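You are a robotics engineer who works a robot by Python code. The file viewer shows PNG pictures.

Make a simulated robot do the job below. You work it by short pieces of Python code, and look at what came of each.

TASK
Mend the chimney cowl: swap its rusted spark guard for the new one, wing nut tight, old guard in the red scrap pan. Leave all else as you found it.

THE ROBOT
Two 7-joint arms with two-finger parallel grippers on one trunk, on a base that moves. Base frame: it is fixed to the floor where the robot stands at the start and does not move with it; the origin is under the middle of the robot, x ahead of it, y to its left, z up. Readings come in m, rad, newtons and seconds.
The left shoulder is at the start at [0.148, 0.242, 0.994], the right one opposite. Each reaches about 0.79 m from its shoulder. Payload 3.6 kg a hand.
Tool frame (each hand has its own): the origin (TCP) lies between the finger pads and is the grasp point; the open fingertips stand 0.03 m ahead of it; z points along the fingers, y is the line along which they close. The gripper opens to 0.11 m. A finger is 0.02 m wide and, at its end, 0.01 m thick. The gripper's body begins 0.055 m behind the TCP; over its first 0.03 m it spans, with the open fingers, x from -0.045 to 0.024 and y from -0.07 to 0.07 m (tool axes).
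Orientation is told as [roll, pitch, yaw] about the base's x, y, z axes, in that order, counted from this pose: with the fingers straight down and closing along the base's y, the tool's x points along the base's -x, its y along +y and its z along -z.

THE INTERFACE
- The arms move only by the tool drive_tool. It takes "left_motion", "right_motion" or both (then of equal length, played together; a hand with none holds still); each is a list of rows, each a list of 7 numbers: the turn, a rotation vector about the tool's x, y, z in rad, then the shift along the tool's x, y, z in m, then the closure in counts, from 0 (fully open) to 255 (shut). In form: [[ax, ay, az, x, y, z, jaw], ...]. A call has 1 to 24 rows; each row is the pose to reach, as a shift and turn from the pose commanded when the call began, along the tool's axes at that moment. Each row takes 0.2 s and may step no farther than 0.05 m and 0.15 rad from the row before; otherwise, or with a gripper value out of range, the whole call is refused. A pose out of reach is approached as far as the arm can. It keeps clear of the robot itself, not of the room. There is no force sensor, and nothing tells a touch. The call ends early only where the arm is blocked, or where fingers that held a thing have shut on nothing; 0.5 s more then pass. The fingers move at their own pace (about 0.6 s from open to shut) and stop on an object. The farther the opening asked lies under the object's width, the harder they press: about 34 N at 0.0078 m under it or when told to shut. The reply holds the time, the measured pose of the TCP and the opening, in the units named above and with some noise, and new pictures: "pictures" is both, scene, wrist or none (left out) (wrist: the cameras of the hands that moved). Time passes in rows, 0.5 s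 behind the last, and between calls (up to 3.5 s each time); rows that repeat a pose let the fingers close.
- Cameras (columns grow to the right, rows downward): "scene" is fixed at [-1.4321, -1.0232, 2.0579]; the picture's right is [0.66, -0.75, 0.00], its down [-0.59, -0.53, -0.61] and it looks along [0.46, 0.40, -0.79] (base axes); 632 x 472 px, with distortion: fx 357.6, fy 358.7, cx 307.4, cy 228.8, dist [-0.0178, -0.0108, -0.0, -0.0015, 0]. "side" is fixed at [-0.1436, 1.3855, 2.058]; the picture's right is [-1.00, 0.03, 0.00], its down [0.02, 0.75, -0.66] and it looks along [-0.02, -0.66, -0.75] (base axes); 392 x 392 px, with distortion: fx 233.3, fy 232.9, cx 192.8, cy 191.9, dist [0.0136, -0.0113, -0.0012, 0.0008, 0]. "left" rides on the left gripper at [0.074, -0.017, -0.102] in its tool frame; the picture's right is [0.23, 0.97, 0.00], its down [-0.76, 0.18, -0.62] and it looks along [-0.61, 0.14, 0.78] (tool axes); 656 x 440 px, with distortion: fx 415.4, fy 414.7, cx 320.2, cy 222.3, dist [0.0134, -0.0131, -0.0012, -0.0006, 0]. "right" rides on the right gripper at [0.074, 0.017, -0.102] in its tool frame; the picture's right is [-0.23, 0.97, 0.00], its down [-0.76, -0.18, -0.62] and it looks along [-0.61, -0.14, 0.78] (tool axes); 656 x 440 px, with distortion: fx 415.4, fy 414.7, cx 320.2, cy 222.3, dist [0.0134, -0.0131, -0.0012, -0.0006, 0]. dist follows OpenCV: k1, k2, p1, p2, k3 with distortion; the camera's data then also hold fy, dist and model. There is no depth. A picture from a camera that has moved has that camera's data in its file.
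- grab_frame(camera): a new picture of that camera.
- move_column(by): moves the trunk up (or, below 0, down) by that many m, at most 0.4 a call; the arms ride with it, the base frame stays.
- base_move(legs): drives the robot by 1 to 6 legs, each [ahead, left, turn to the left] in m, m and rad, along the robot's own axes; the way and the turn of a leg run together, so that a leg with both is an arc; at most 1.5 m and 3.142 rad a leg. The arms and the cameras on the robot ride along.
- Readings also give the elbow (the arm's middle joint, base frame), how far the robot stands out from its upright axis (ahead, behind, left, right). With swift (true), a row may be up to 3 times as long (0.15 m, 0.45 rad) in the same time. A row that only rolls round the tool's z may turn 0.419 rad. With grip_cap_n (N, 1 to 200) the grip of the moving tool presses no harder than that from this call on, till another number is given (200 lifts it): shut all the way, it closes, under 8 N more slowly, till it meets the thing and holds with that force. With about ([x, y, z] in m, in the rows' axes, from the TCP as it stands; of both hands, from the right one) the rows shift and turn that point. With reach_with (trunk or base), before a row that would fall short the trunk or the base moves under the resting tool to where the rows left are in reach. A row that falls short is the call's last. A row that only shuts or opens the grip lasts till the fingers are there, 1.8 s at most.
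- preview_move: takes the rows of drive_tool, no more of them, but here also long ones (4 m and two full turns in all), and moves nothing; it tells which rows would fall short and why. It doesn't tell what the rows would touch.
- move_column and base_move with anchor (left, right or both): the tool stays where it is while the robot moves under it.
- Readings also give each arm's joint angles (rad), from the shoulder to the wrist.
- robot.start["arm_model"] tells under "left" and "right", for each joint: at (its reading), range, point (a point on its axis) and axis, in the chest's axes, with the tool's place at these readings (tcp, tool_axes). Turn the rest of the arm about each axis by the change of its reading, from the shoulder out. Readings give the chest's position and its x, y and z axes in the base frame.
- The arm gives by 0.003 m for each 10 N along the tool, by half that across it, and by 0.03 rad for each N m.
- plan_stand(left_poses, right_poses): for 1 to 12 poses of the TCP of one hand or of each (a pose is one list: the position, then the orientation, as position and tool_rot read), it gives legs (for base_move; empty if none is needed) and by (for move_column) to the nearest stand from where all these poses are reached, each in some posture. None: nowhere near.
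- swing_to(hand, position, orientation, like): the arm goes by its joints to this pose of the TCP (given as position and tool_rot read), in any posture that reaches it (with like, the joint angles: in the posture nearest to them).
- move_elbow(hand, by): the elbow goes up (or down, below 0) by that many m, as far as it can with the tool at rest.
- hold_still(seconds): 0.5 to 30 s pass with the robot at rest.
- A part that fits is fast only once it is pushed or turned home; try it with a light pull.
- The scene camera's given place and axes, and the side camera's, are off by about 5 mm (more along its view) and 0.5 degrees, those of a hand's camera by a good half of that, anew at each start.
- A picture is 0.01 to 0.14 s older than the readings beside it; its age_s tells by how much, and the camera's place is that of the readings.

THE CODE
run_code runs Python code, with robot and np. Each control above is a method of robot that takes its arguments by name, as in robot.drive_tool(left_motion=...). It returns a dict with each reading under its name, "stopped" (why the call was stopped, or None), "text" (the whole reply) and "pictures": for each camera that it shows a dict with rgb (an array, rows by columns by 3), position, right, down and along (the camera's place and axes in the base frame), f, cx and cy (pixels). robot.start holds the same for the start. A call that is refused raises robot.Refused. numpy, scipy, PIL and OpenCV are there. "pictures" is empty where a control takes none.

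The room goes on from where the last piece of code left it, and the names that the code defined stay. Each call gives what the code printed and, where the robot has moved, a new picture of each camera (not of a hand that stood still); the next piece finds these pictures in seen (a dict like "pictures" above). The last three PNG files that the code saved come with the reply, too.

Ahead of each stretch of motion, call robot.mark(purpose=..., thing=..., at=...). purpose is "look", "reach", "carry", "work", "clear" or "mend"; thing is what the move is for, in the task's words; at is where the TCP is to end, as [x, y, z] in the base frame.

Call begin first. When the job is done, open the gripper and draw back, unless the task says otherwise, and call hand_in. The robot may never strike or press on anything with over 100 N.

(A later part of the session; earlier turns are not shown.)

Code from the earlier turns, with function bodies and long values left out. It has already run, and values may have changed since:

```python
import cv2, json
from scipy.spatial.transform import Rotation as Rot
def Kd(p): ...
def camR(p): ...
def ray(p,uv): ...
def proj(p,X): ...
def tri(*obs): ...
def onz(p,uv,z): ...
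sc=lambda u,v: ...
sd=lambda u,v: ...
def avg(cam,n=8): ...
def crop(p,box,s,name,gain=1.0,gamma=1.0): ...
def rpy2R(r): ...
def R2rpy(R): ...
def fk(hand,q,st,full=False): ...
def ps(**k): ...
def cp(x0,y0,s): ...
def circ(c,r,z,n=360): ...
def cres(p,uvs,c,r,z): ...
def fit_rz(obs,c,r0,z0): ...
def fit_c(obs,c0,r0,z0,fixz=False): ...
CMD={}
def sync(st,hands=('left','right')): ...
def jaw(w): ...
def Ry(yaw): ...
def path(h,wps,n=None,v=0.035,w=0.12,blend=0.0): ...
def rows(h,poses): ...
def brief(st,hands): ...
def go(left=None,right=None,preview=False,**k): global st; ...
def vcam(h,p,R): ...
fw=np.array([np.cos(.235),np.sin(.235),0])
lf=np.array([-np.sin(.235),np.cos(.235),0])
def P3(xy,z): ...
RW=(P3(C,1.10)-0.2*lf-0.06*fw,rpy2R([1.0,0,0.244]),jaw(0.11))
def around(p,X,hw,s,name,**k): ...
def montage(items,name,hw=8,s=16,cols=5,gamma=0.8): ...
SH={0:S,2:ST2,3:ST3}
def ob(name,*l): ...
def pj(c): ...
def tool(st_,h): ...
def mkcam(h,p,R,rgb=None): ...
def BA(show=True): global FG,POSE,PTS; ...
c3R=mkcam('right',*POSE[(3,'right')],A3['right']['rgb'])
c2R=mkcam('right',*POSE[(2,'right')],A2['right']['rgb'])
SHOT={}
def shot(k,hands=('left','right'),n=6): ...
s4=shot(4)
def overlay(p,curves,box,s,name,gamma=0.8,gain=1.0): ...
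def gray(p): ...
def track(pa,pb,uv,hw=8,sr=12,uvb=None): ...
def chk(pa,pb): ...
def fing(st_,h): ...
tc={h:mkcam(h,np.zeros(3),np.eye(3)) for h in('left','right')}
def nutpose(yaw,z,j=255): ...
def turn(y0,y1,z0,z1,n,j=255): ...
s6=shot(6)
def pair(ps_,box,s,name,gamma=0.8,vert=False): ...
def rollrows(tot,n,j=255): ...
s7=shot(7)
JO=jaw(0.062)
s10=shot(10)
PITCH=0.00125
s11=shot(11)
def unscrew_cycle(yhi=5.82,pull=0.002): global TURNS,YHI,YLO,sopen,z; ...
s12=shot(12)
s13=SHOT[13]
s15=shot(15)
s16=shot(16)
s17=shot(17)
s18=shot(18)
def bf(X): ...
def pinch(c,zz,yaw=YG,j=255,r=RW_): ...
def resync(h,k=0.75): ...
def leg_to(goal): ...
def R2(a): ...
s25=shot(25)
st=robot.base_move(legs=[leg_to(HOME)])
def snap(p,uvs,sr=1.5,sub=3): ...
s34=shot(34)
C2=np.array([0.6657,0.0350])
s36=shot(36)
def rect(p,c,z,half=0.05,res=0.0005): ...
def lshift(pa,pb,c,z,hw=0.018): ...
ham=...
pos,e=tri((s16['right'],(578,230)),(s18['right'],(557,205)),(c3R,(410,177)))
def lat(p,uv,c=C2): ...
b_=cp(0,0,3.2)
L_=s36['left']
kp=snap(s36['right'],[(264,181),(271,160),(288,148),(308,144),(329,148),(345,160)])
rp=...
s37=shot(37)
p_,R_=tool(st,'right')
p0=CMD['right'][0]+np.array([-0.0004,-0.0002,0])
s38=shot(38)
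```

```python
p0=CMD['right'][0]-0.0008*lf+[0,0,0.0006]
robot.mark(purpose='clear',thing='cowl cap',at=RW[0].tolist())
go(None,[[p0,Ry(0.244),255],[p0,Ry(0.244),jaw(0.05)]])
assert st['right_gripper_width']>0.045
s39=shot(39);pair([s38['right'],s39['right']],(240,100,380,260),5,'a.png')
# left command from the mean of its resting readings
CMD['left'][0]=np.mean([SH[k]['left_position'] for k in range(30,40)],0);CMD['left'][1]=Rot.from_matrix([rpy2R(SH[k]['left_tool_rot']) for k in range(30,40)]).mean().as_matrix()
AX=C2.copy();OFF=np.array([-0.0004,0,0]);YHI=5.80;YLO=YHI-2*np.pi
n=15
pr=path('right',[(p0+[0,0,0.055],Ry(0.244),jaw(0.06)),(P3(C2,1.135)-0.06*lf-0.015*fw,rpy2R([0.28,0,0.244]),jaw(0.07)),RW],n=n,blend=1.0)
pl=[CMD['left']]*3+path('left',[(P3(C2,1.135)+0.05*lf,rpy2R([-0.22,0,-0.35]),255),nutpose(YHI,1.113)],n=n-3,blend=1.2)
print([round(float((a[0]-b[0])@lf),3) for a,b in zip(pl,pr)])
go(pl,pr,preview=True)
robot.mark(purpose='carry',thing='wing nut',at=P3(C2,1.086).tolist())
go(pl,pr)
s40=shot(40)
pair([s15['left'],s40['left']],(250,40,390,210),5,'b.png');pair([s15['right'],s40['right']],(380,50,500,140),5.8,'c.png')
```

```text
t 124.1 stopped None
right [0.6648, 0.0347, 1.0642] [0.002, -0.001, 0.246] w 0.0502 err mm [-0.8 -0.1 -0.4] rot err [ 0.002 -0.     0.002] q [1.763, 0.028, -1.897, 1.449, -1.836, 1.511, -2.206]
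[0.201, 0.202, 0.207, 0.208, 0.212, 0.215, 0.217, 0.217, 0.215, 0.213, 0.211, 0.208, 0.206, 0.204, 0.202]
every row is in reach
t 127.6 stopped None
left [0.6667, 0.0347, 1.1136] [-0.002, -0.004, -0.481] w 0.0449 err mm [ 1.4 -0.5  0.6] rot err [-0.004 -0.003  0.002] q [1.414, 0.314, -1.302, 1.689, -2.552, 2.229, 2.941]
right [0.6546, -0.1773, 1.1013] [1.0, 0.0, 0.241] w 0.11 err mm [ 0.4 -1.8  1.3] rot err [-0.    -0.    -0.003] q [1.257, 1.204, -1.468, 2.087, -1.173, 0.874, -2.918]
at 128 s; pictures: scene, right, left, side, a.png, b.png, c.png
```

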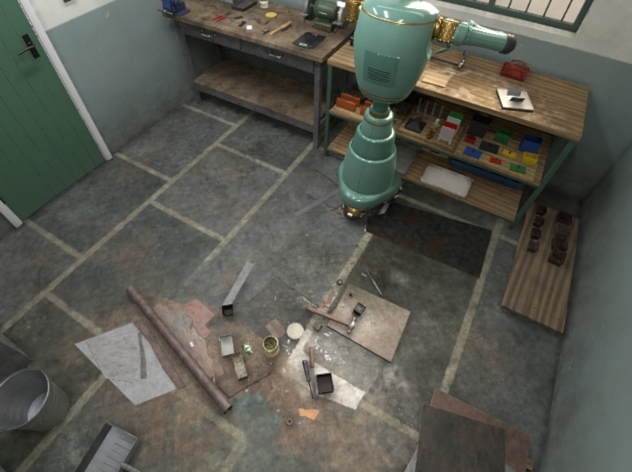

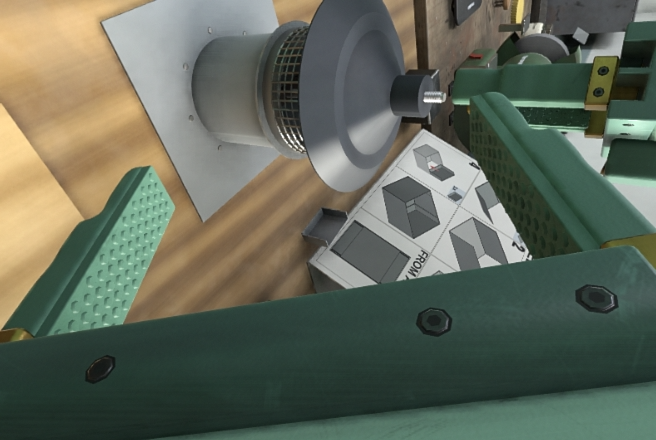

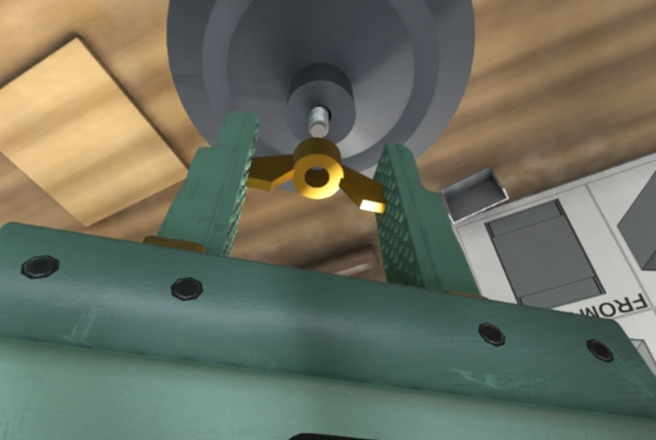

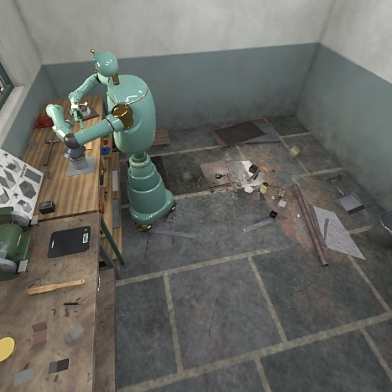

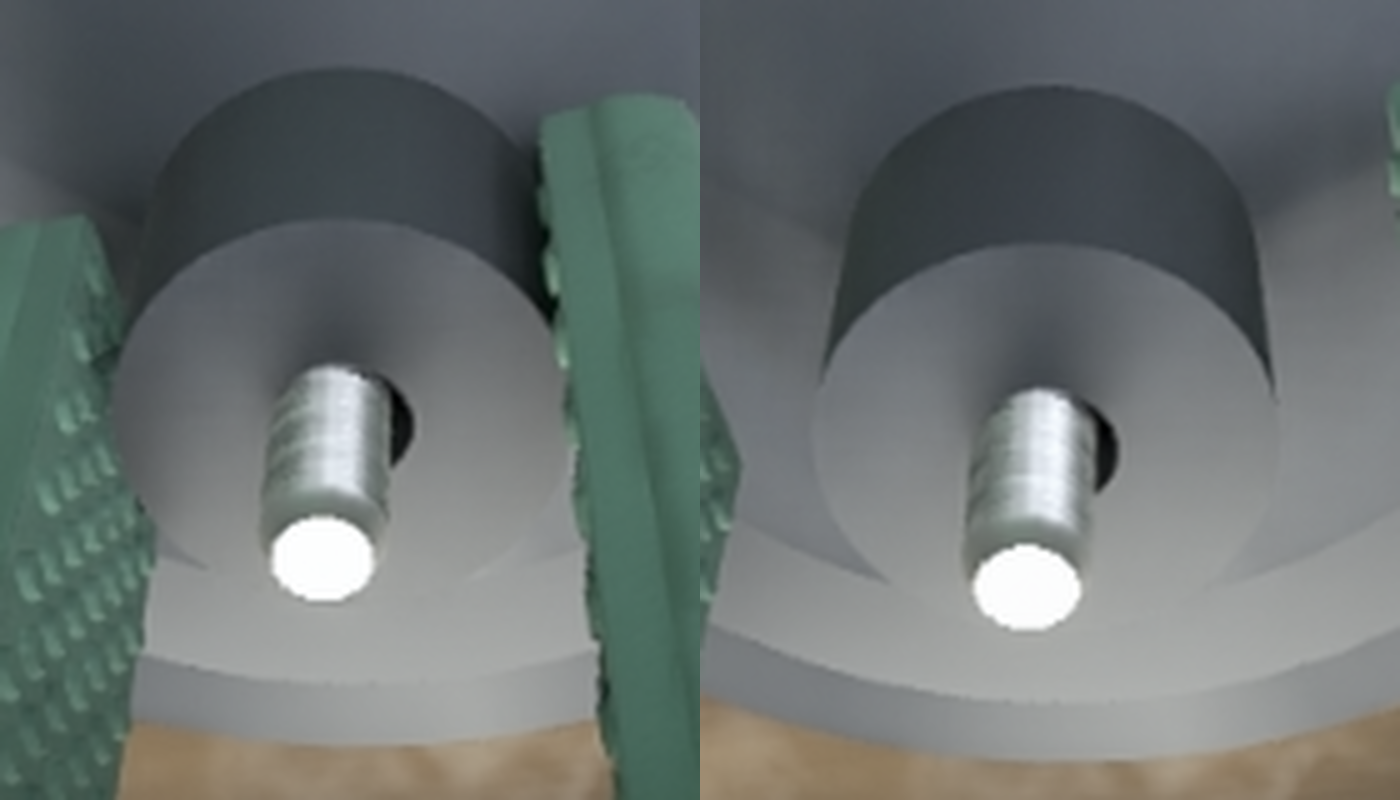

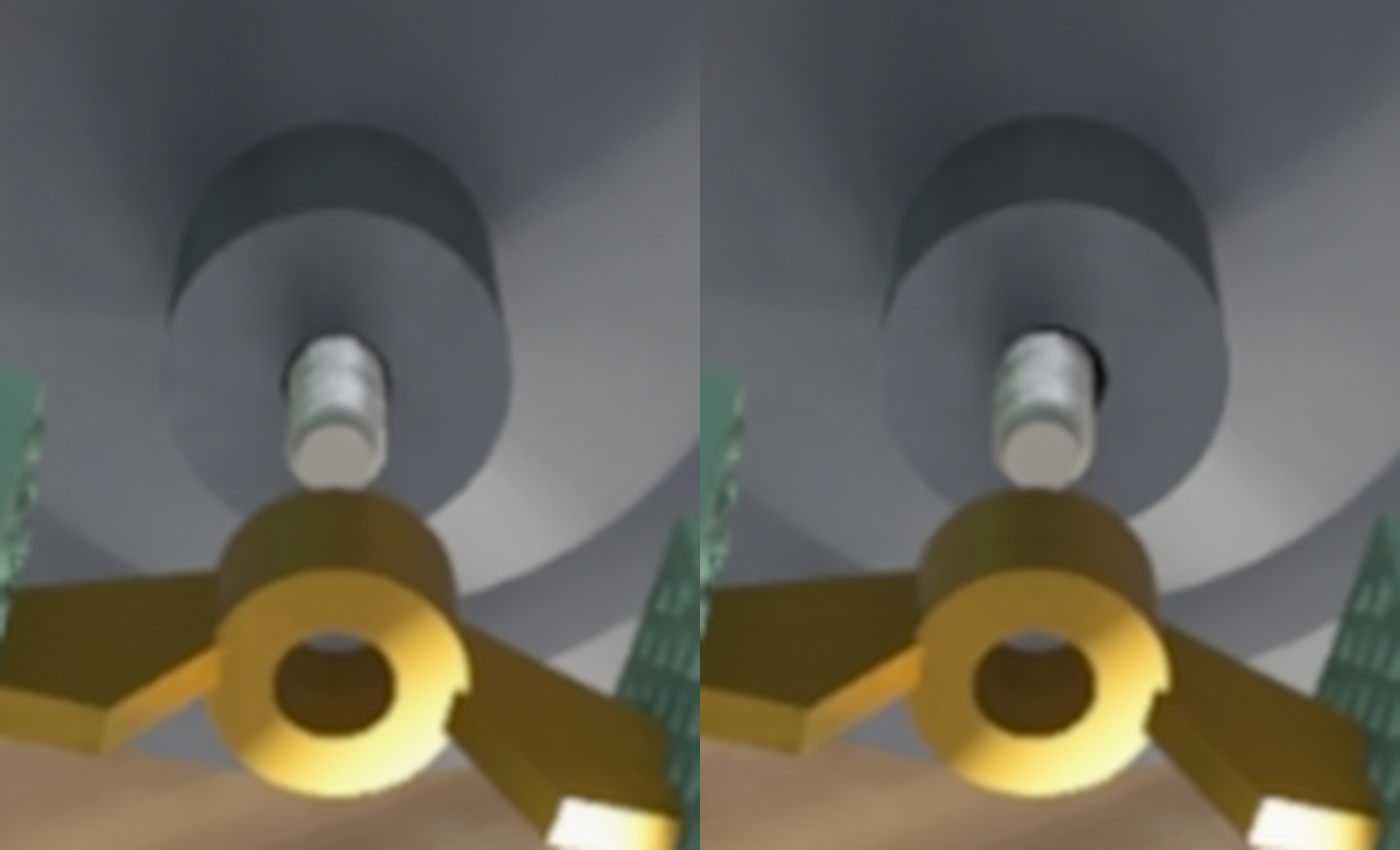

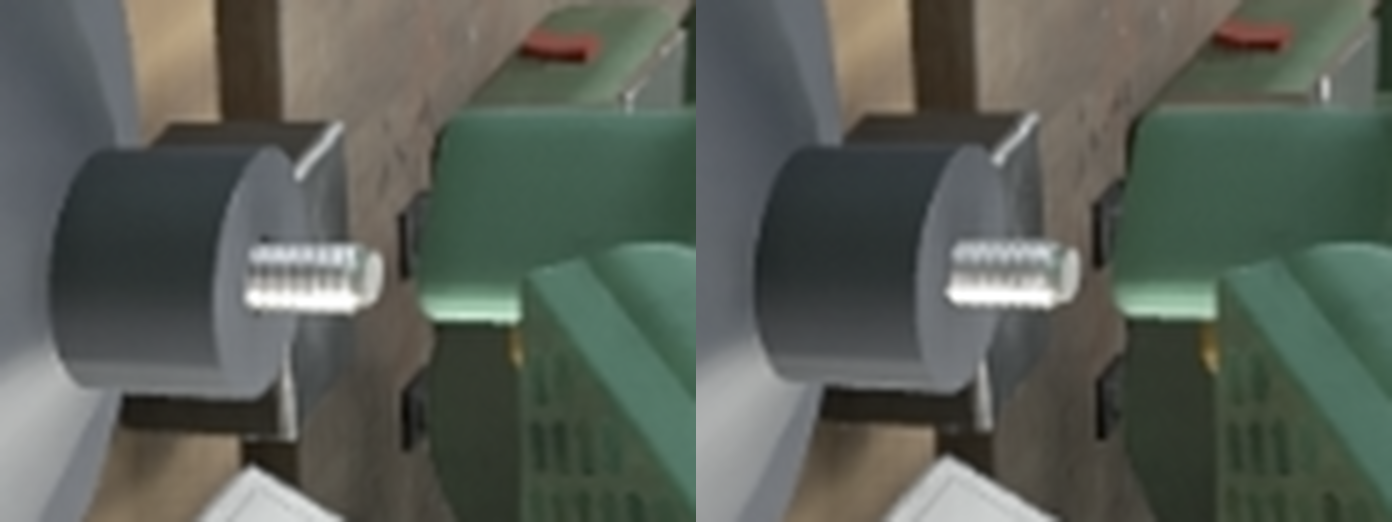

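```python
b_=cp(250,40,5)
sT=onz(tc['left'],b_(340,456),0.0455);nT=onz(tc['left'],b_(335,683),0.0145);print(sT,nT)
d=Ry(YHI)@np.r_[(sT-nT)[:2],0];print(d)
AX=AX+d[:2]
go([nutpose(YHI,zz) for zz in(1.109,1.104,1.100,1.097,1.094,1.091,1.089)])
s41=shot(41);chk(s40['right'],s41['right'])
pair([s12['left'],s13['left'],s41['left']],(275,80,360,215),5.5,'b.png')
```

```text
[ 0.0012 -0.0002  0.0455] [-0.0007  0.      0.0145]
[-0.0018  0.0007  0.    ]
t 129.2 stopped None
left [0.6654, 0.0368, 1.0895] [0.0, -0.005, -0.48] w 0.0449 err mm [1.8 0.9 0.5] rot err [-0.002 -0.004  0.003] q [1.367, 0.319, -1.316, 1.695, -2.576, 2.192, 2.958]
{'NR': [0.73, 0.38, 0.97], 'FR': [0.87, 0.62, 0.95], 'knob': [0.77, 0.35, 1.0], 'caprim': [0.28, -0.08, 0.99], 'poster': [1.09, 0.3, 0.93], 'tray': [0.72, -0.02, 0.99]}
at 129 s; pictures: scene, left, side, b.png
```

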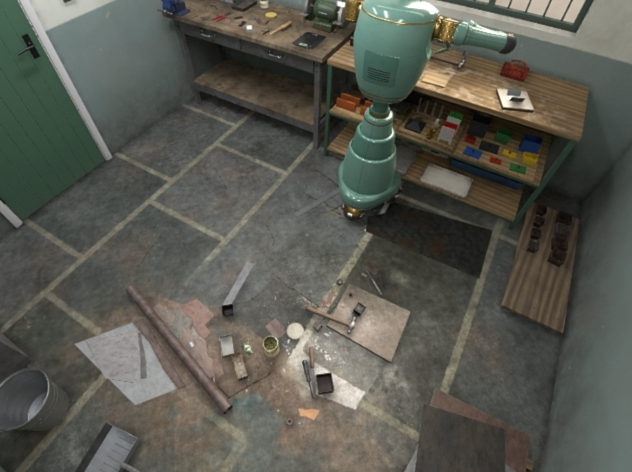

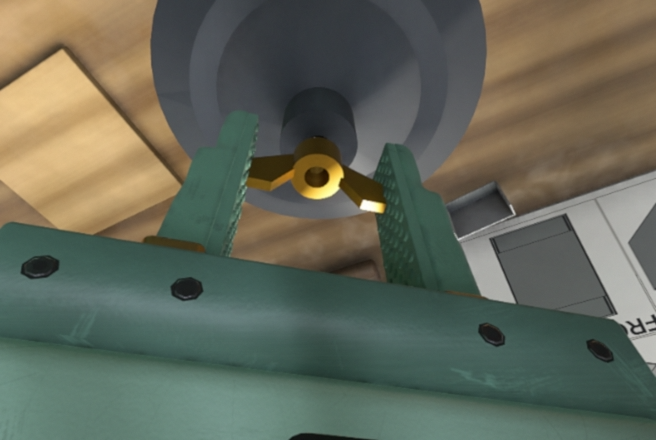

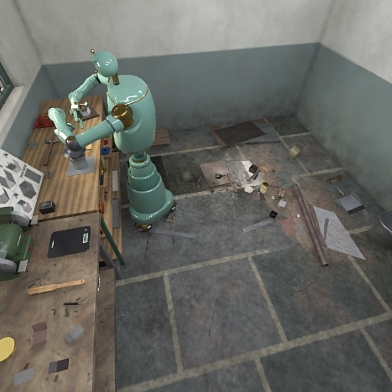

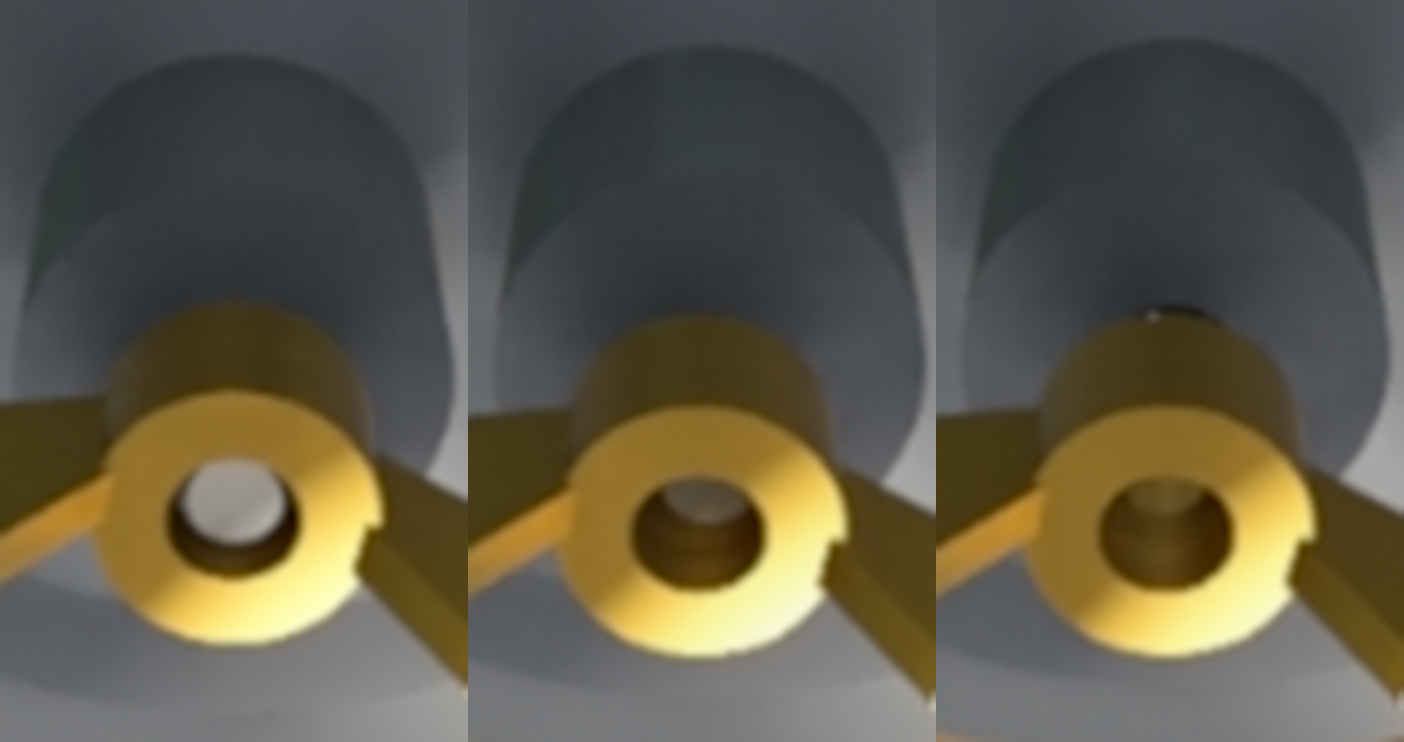

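```python
AX=np.array([0.6641,0.0354]);OFF=np.array([-0.0005,0,0])
robot.mark(purpose='work',thing='wing nut',at=P3(C2,1.081).tolist())
go([nutpose(YHI,zz) for zz in(1.0865,1.0845)])
s42=shot(42)
go(turn(YHI,YLO,1.0845,1.0831,20))
s43=shot(43);chk(s41['right'],s43['right'])
pair([s12['left'],s42['left'],s43['left']],(275,80,360,215),5.5,'b.png')
```

```text
t 129.8 stopped None
left [0.665, 0.0348, 1.0843] [0.002, -0.003, -0.48] w 0.0449 err mm [ 1.3 -0.8 -0.2] rot err [ 0.    -0.004  0.003] q [1.358, 0.316, -1.321, 1.689, -2.583, 2.183, 2.96]
t 134.3 stopped None
left [0.6635, 0.0356, 1.0829] [0.003, 0.004, -0.484] w 0.0449 err mm [-0.2 -0.  -0.2] rot err [ 0.005  0.002 -0.001] q [1.88, 0.271, -1.981, 1.684, -1.768, 1.435, -2.964]
{'NR': [-0.36, 0.42, 0.96], 'FR': [-0.08, 0.79, 0.97], 'knob': [-0.2, 0.24, 1.0], 'caprim': [-0.6, -0.13, 0.99], 'poster': [0.0, 0.11, 0.97], 'tray': [0.15, 0.21, 1.0]}
at 134 s; pictures: scene, left, side, b.png
```

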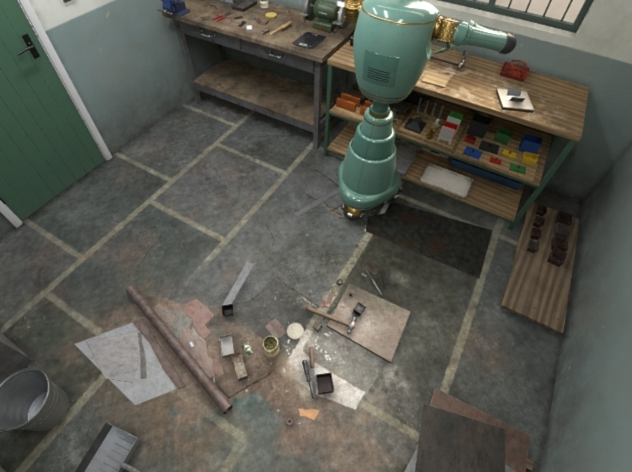

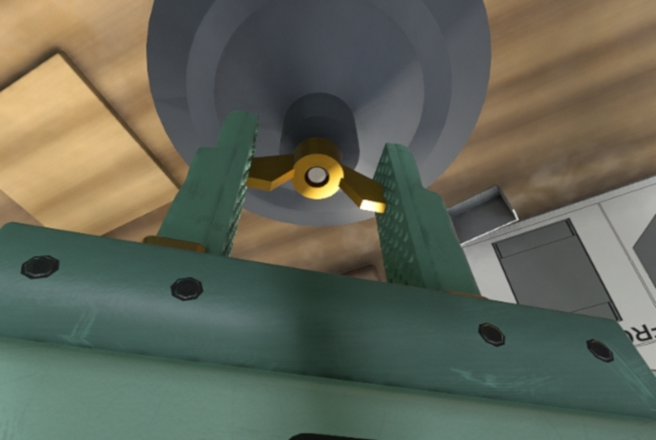

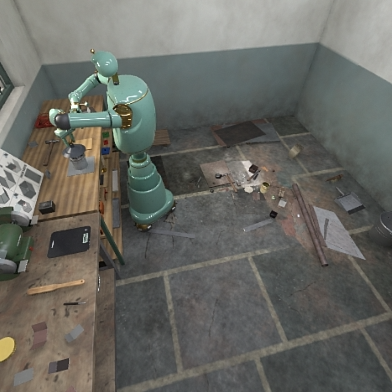

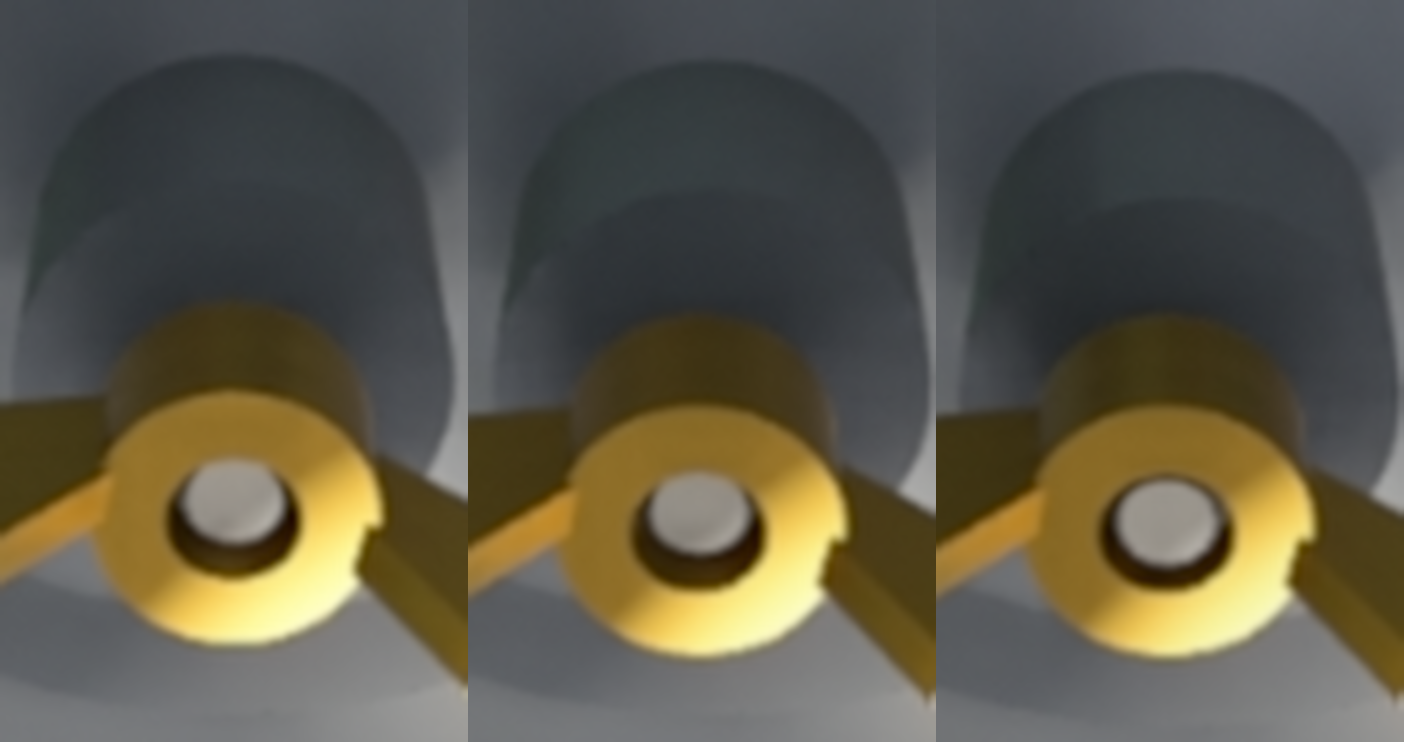

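```python
z=1.0831
def wind_back():
    go([nutpose(YLO,z,JO)]+turn(YLO,YHI,z,z,17,JO))
    assert not st['stopped'] and abs(st['left_tool_rot'][2]-YLO)<0.03
wind_back()
s44=shot(44);chk(s41['right'],s44['right'])
pair([s11['left'],s43['left'],s44['left']],(275,80,360,215),5.5,'b.png');print(track(s43['left'],s44['left'],(317,180),18,8))
```

```text
t 138.5 stopped None
left [0.665, 0.0361, 1.0825] [0.002, -0.004, -0.477] w 0.0619 err mm [ 1.3  0.5 -0.6] rot err [-0.    -0.004  0.006] q [1.368, 0.323, -1.342, 1.693, -2.553, 2.152, 2.986]
{'NR': [0.04, 0.05, 0.99], 'FR': [0.03, -0.0, 0.99], 'knob': [-0.04, 0.06, 1.0], 'caprim': [-0.01, -0.01, 1.0], 'poster': [-0.01, -0.01, 1.0], 'tray': [0.12, -0.03, 1.0]}
[-0.84  2.34  0.98]
at 139 s; pictures: scene, left, side, b.png
```

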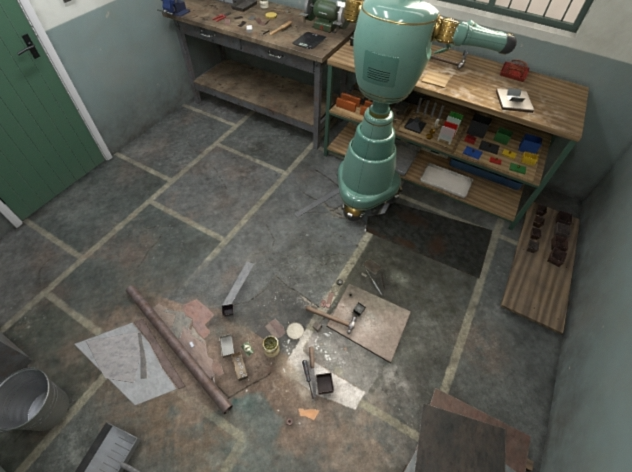

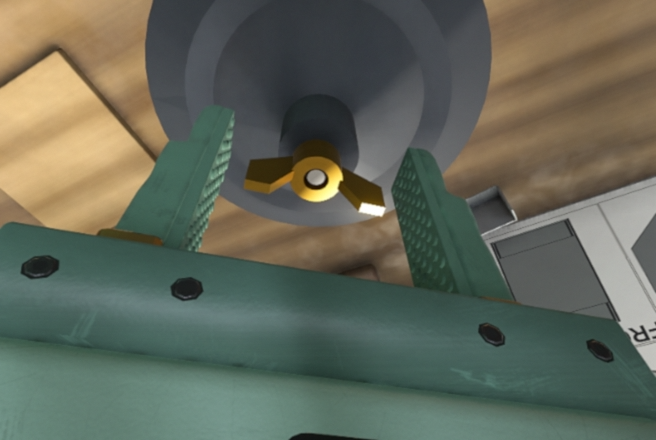

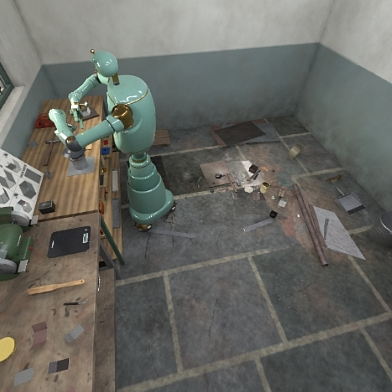

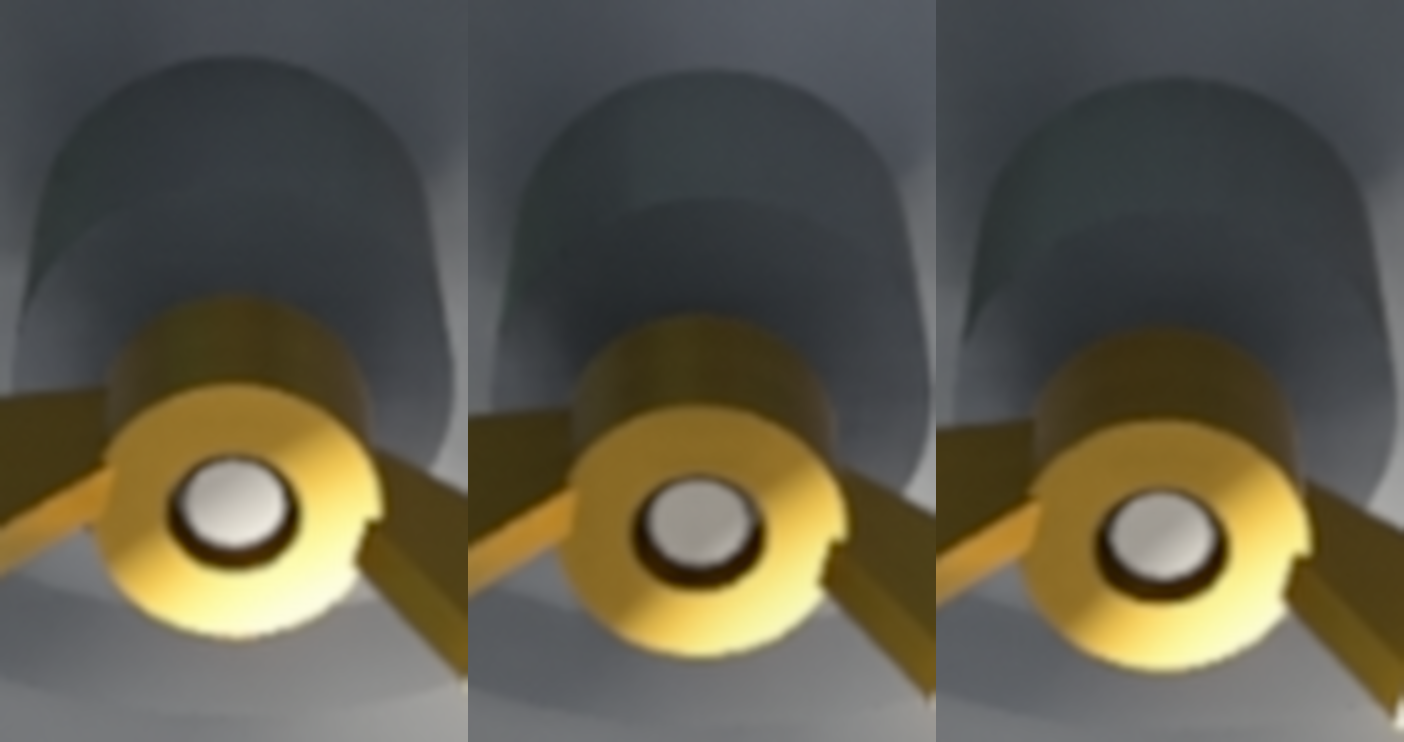

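```python
AX=AX+[0.0003,-0.0003];L_=[]
for i in range(2):
    go([nutpose(YHI,z+0.0003)]+turn(YHI,YLO,z,z-0.0013,18));z-=0.0011
    s_=shot(45+i);chk(s41['right'],s_['right']);L_.append(s_['left'])
    t_=track(s41['right'],s_['right'],(100,21))
    if st['stopped'] or np.hypot(*t_[:2])>3 or abs(st['left_tool_rot'][2]-YLO)>0.012 or st['left_gripper_width']<0.044: print('halt');break
    wind_back()
s47=shot(47)
pair([s10['left'],L_[0],s7['left'],L_[-1]],(282,125,352,210),5,'b.png');print(track(s43['left'],s47['left'],(317,180),18,8))
```

```text
t 143.0 stopped None
left [0.6653, 0.0358, 1.0802] [0.0, -0.004, -0.489] w 0.0452 err mm [ 1.3  0.5 -1.6] rot err [-0.002 -0.004 -0.006] q [1.873, 0.276, -1.984, 1.688, -1.77, 1.421, -2.962]
{'NR': [-0.01, -0.0, 1.0], 'FR': [-0.02, 0.06, 1.0], 'knob': [-0.07, 0.08, 1.0], 'caprim': [-0.14, 0.07, 1.0], 'poster': [-0.1, -0.04, 0.98], 'tray': [0.17, 0.19, 0.99]}
t 147.2 stopped None
left [0.6664, 0.0359, 1.0821] [-0.001, 0.001, -0.48] w 0.0619 err mm [2.4 0.6 0.1] rot err [-0.     0.001  0.003] q [1.379, 0.323, -1.354, 1.686, -2.534, 2.136, 2.993]
t 151.7 stopped None
left [0.6666, 0.0347, 1.0807] [0.002, 0.002, -0.485] w 0.0452 err mm [ 2.6 -0.6  0. ] rot err [ 0.003  0.001 -0.002] q [1.887, 0.269, -1.995, 1.686, -1.756, 1.417, -2.96]
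{'NR': [0.4, -0.46, 0.95], 'FR': [0.0, -0.56, 0.95], 'knob': [0.19, -0.17, 1.0], 'caprim': [0.34, -0.18, 0.99], 'poster': [-0.02, -0.05, 0.99], 'tray': [0.2, 0.18, 1.0]}
t 155.9 stopped None
left [0.6645, 0.0346, 1.0804] [0.003, -0.002, -0.478] w 0.0618 err mm [ 0.5 -0.7 -0.5] rot err [ 0.002 -0.003  0.005] q [1.375, 0.323, -1.353, 1.693, -2.541, 2.138, 3.0]
[2.88 1.54 0.77]
at 156 s; pictures: scene, side, b.png
```

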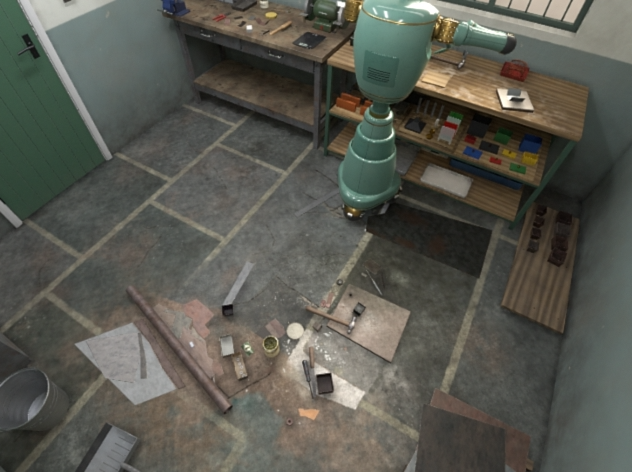

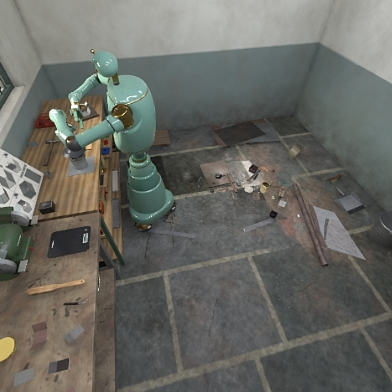

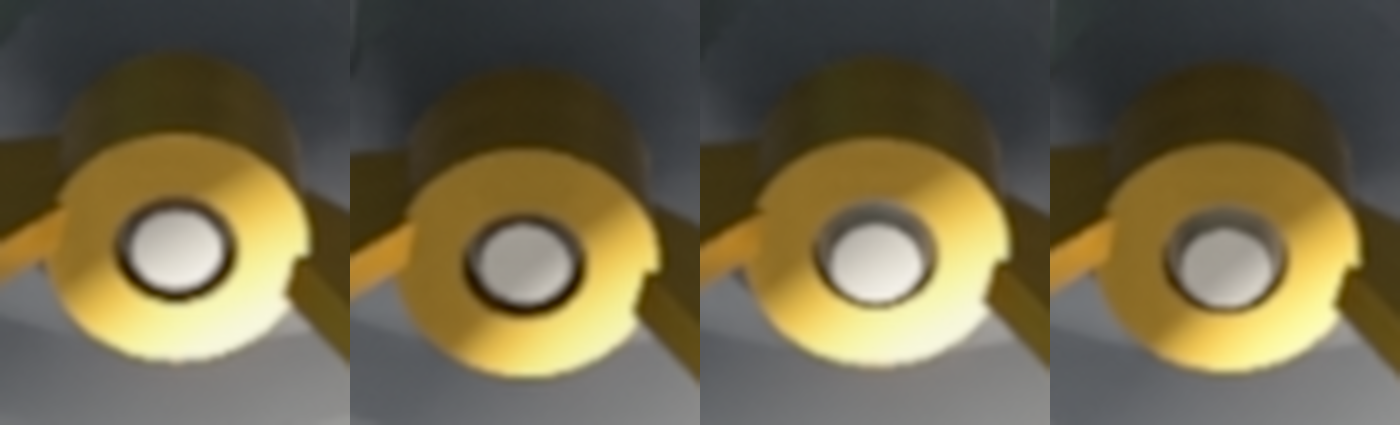

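```python
print(track(SHOT[46]['left'],s47['left'],(317,180),18,8))
go([nutpose(YHI,z+0.0003)]+turn(YHI,1.5,z,z-0.0016,13))
s48=shot(48);chk(s41['right'],s48['right'])
pair([s4['left'],s6['left'],s48['left']],(235,125,400,225),2.8,'b.png');pair([s6['right'],s48['right']],(385,55,485,140),7,'a.png')
```

```text
[2.75 0.85 0.96]
t 159.4 stopped None
left [0.6649, 0.0326, 1.0814] [-0.003, 0.001, 1.498] w 0.045 err mm [ 0.5 -2.   2.1] rot err [-0.001 -0.003 -0.002] q [1.794, 0.302, -1.876, 1.686, -1.892, 1.539, -1.004]
{'NR': [-0.3, 0.3, 0.97], 'FR': [-0.03, 0.03, 0.99], 'knob': [-0.49, 0.37, 0.98], 'caprim': [-0.34, 0.15, 0.99], 'poster': [-0.12, -0.1, 0.98], 'tray': [0.17, -0.04, 1.0]}
at 159 s; pictures: scene, left, side, b.png, a.png
```

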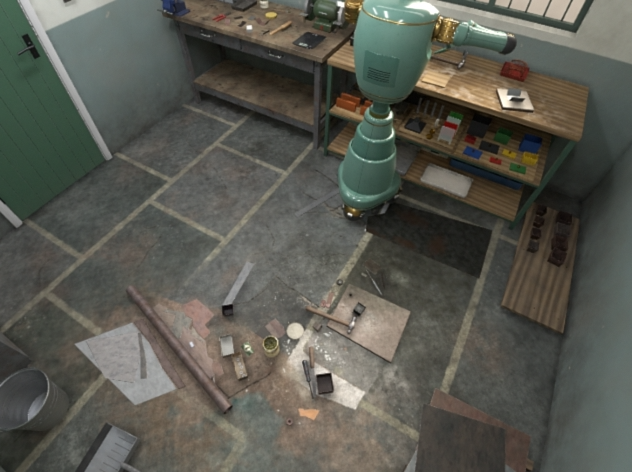

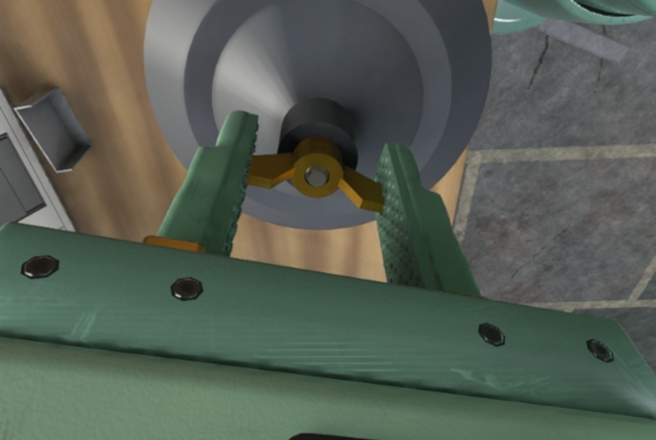

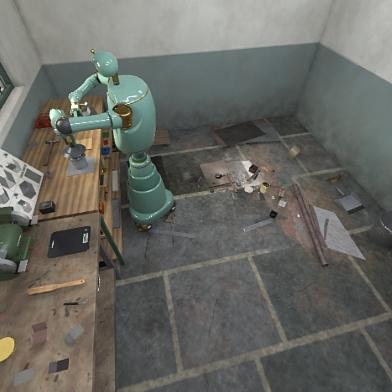

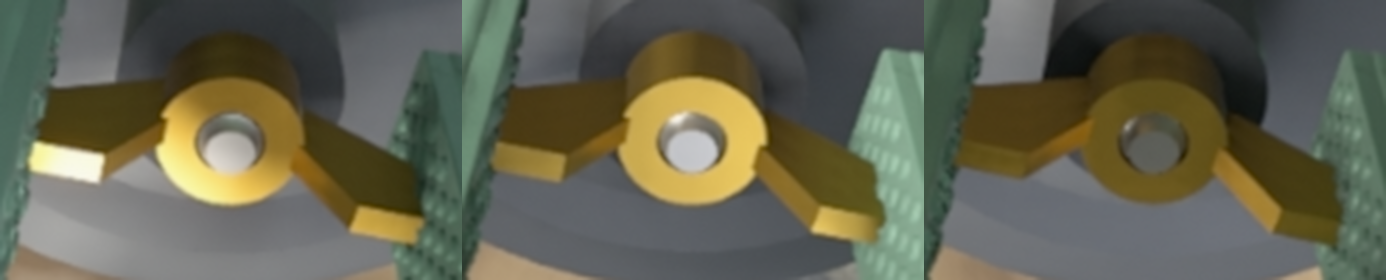

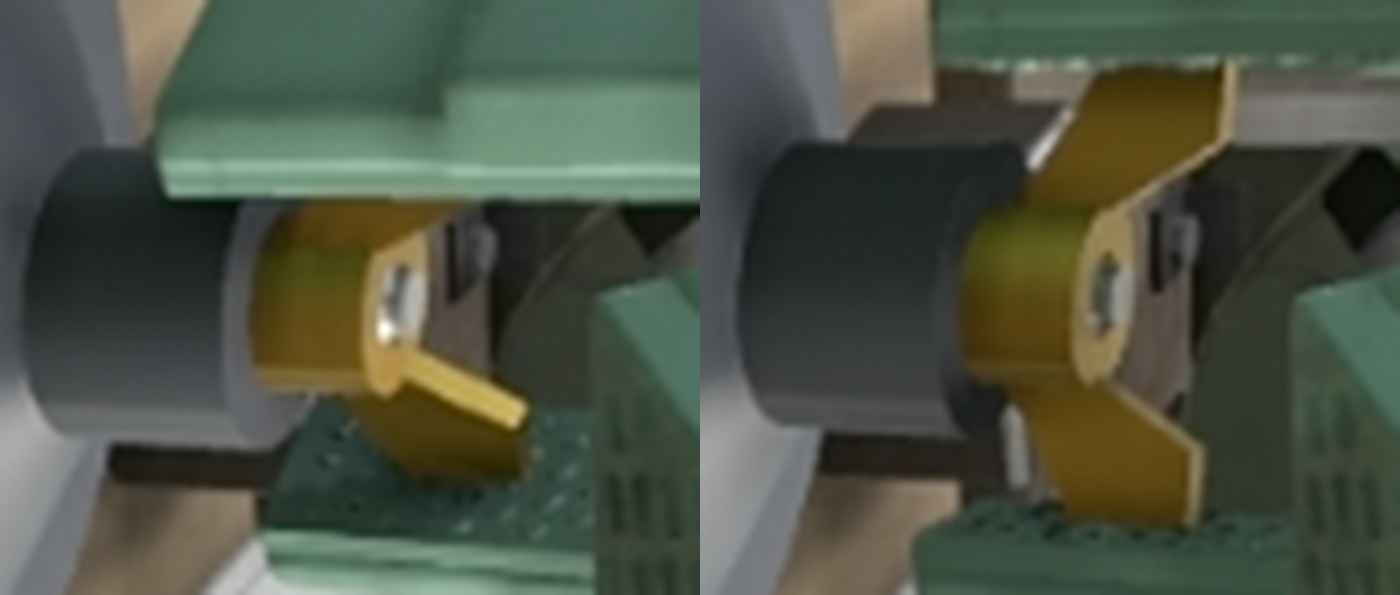

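```python
def plate_rot(pa,pb):
    u=[(101,21),(204,221)];A_=[onz(pa,x,0.8535) for x in u];B_=[onz(pa,np.array(x)+track(pa,pb,x,8,22)[:2],0.8535) for x in u]
    a=A_[1]-A_[0];b=B_[1]-B_[0];return round(float(np.arctan2(b[1],b[0])-np.arctan2(a[1],a[0])),4)
def wing_ang(p):
    a=p['rgb'];m=(a[...,0]>1.5*a[...,2]+5)&(a[...,0]>a[...,1]*1.05);o=[]
    for u in(262,368):
        v=[np.nonzero(m[150:228,k])[0].max()+150 for k in range(u-3,u+4)];o.append(np.mean(v))
    return np.round(o,1)
print(wing_ang(s48['left']));w0=wing_ang(s48['left'])
yw=1.5;zt=z-0.0016;prev=s48;k=49
for y1 in(0.9,0.62,0.42,0.26,0.12,-0.02,-0.16,-0.3,-0.44):
    z1=zt-PITCH*(yw-y1)/(2*np.pi)
    go(turn(yw,y1,zt,z1,max(1,int(round((yw-y1)/0.17)))));yw,zt=y1,z1
    s_=shot(k);k+=1;pr_=plate_rot(s48['right'],s_['right']);wa=wing_ang(s_['left']);lag=st['left_tool_rot'][2]-yw
    print('  yaw',yw,'lag',round(lag,3),'plate',pr_,'wings',wa)
    if st['stopped'] or abs(pr_)>0.012 or lag>0.012 or abs((wa[1]-wa[0])-(w0[1]-w0[0]))>4: break
pair([s4['left'],s48['left'],s_['left']],(235,125,400,225),2.8,'b.png');crop(s_['right'],(80,0,560,240),2.5,'a.png')
```

```text
[227. 227.]
t 160.5 stopped None
left [0.6644, 0.0328, 1.0813] [-0.004, 0.002, 0.901] w 0.045 err mm [ 0.3 -1.9  2.1] rot err [-0.004 -0.002  0.001] q [1.827, 0.291, -1.92, 1.684, -1.841, 1.492, -1.59]
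  yaw 0.9 lag 0.001 plate -0.0003 wings [227. 227.]
t 161.3 stopped None
left [0.6656, 0.0353, 1.0821] [-0.001, -0.001, 0.62] w 0.045 err mm [1.6 0.5 3. ] rot err [-0.    -0.001 -0.   ] q [1.841, 0.286, -1.937, 1.686, -1.82, 1.471, -1.864]
  yaw 0.62 lag 0.0 plate -0.0002 wings [186.7 227. ]
at 161 s; pictures: scene, left, side, b.png, a.png
```

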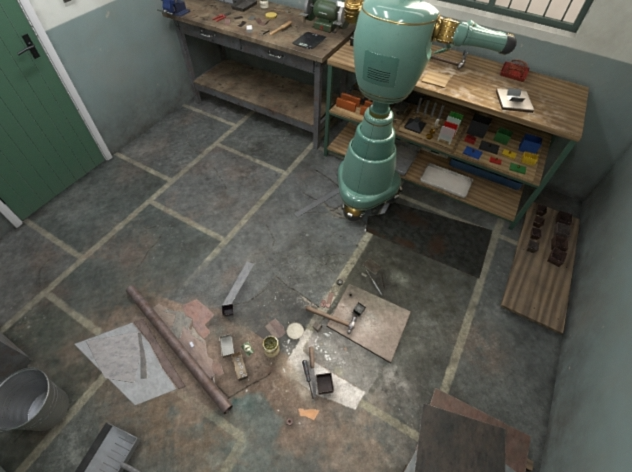

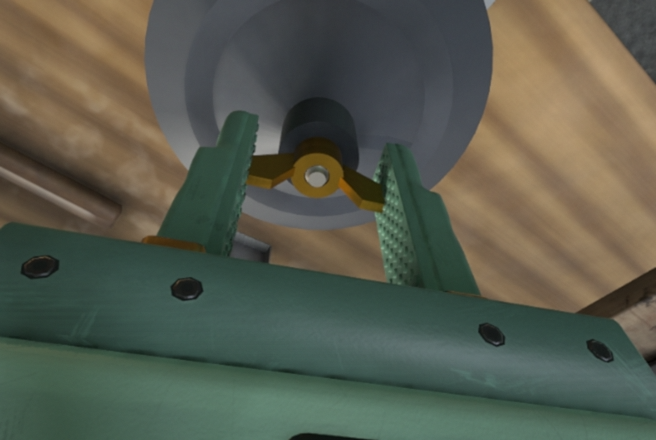

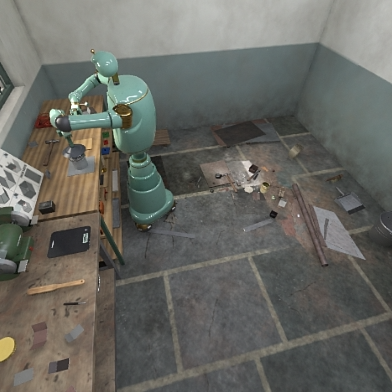

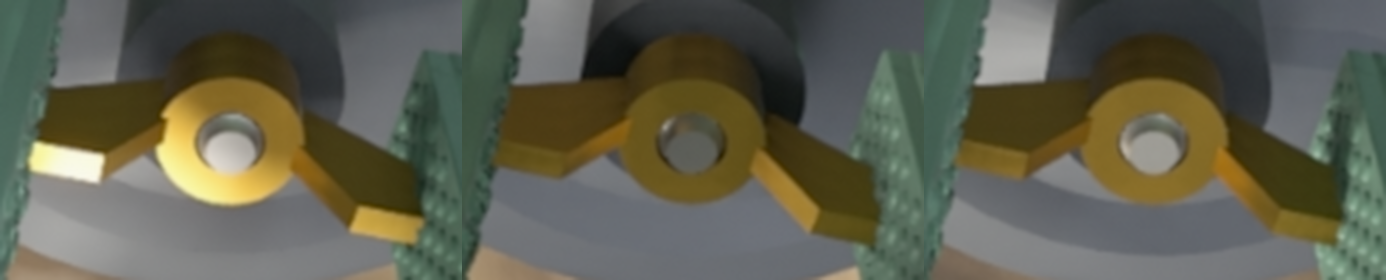

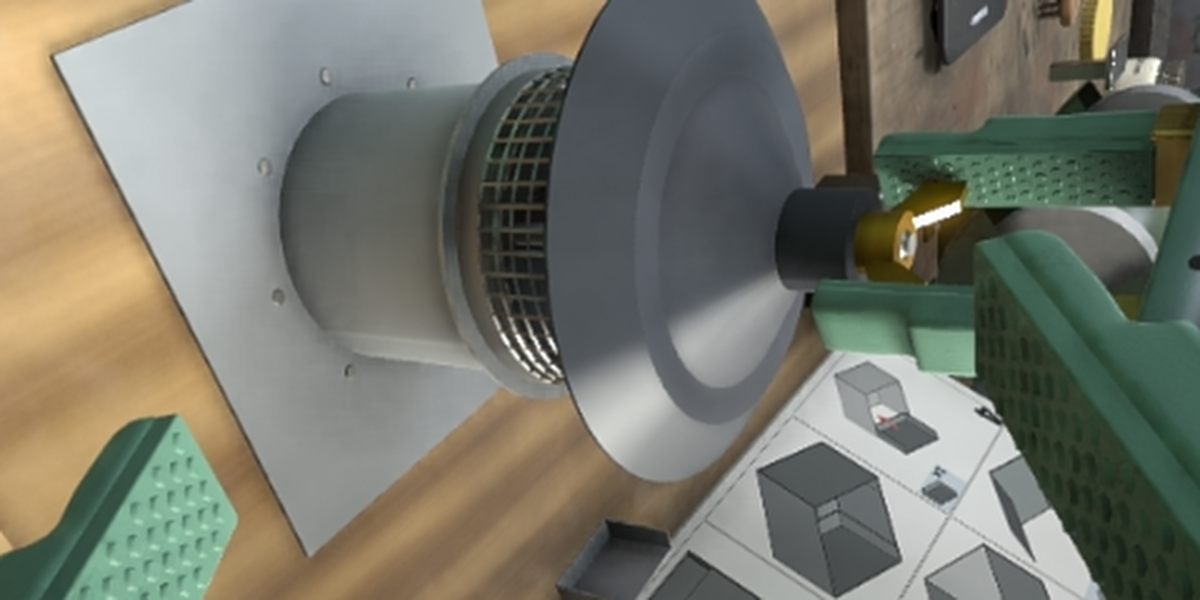

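```python
def wing_ang(p):
    a=p['rgb'];m=(a[...,0]>1.5*a[...,2]+5)|(a[...,0]>240);o=[]
    for u,v1 in((262,205),(368,217)):
        v=[np.nonzero(m[150:v1,k])[0].max()+150 for k in range(u-3,u+4)];o.append(np.mean(v))
    return np.round(o,1)
w0=wing_ang(s48['left']);print(w0,wing_ang(s_['left']))
def tighten(ys):
    global yw,zt,k,s_
    for y1 in ys:
        z1=zt-PITCH*(yw-y1)/(2*np.pi)
        go(turn(yw,y1,zt,z1,max(1,int(round((yw-y1)/0.12)))));yw,zt=y1,z1
        s_=shot(k);k+=1;pr_=plate_rot(s48['right'],s_['right']);wa=wing_ang(s_['left']);lag=st['left_tool_rot'][2]-yw
        print('  yaw',yw,'lag',round(lag,3),'plate',pr_,'wings',wa)
        if st['stopped'] or abs(pr_)>0.012 or lag>0.012 or abs((wa[1]-wa[0])-(w0[1]-w0[0]))>4: break
    pair([s4['left'],s48['left'],s_['left']],(235,125,400,225),2.8,'b.png');crop(s_['right'],(80,0,560,240),2.5,'a.png')
tighten((0.42,0.26,0.12,-0.02,-0.16,-0.3,-0.44))
```

```text
[186.4 209. ] [186.7 209.4]
t 162.1 stopped None
left [0.6656, 0.0355, 1.0821] [-0.001, 0.001, 0.418] w 0.045 err mm [1.7 0.6 3. ] rot err [-0.001  0.001 -0.002] q [1.852, 0.283, -1.95, 1.688, -1.805, 1.459, -2.065]
  yaw 0.42 lag -0.002 plate -0.0009 wings [187.1 209.3]
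t 162.6 stopped None
left [0.6655, 0.0356, 1.0821] [-0.002, 0.001, 0.262] w 0.045 err mm [1.6 0.6 3. ] rot err [-0.002  0.     0.002] q [1.859, 0.281, -1.96, 1.686, -1.794, 1.449, -2.218]
  yaw 0.26 lag 0.002 plate -0.0009 wings [186.3 209.9]
t 163.2 stopped None
left [0.6655, 0.0357, 1.082] [-0.003, 0.002, 0.116] w 0.045 err mm [1.6 0.7 3. ] rot err [-0.003  0.002 -0.004] q [1.864, 0.278, -1.969, 1.686, -1.784, 1.442, -2.363]
  yaw 0.12 lag -0.004 plate 0.0003 wings [185.4 210.3]
t 163.7 stopped None
left [0.6656, 0.0347, 1.0794] [-0.002, 0.002, -0.02] w 0.045 err mm [ 1.7 -0.4  0.4] rot err [-0.002  0.002  0.   ] q [1.871, 0.276, -1.976, 1.686, -1.775, 1.433, -2.498]
  yaw -0.02 lag 0.0 plate -0.0015 wings [186.  208.6]
t 164.2 stopped None
left [0.6656, 0.0348, 1.0794] [-0.001, 0.001, -0.159] w 0.045 err mm [ 1.7 -0.4  0.4] rot err [-0.001  0.001  0.001] q [1.876, 0.274, -1.983, 1.686, -1.766, 1.426, -2.635]
  yaw -0.16 lag 0.001 plate -0.0007 wings [186.3 209.1]
t 164.8 stopped None
left [0.6657, 0.0349, 1.0794] [-0.004, 0.001, -0.304] w 0.045 err mm [ 1.8 -0.3  0.5] rot err [-0.004  0.002 -0.004] q [1.881, 0.271, -1.99, 1.686, -1.759, 1.419, -2.78]
  yaw -0.3 lag -0.004 plate -0.0014 wings [187.1 209. ]
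t 165.3 stopped None
left [0.6657, 0.035, 1.0793] [-0.002, 0.001, -0.437] w 0.045 err mm [ 1.8 -0.3  0.4] rot err [-0.001  0.002  0.003] q [1.887, 0.269, -1.997, 1.684, -1.751, 1.412, -2.913]
  yaw -0.44 lag 0.003 plate -0.0009 wings [187.  208.7]
at 165 s; pictures: scene, left, side, b.png, a.png
```

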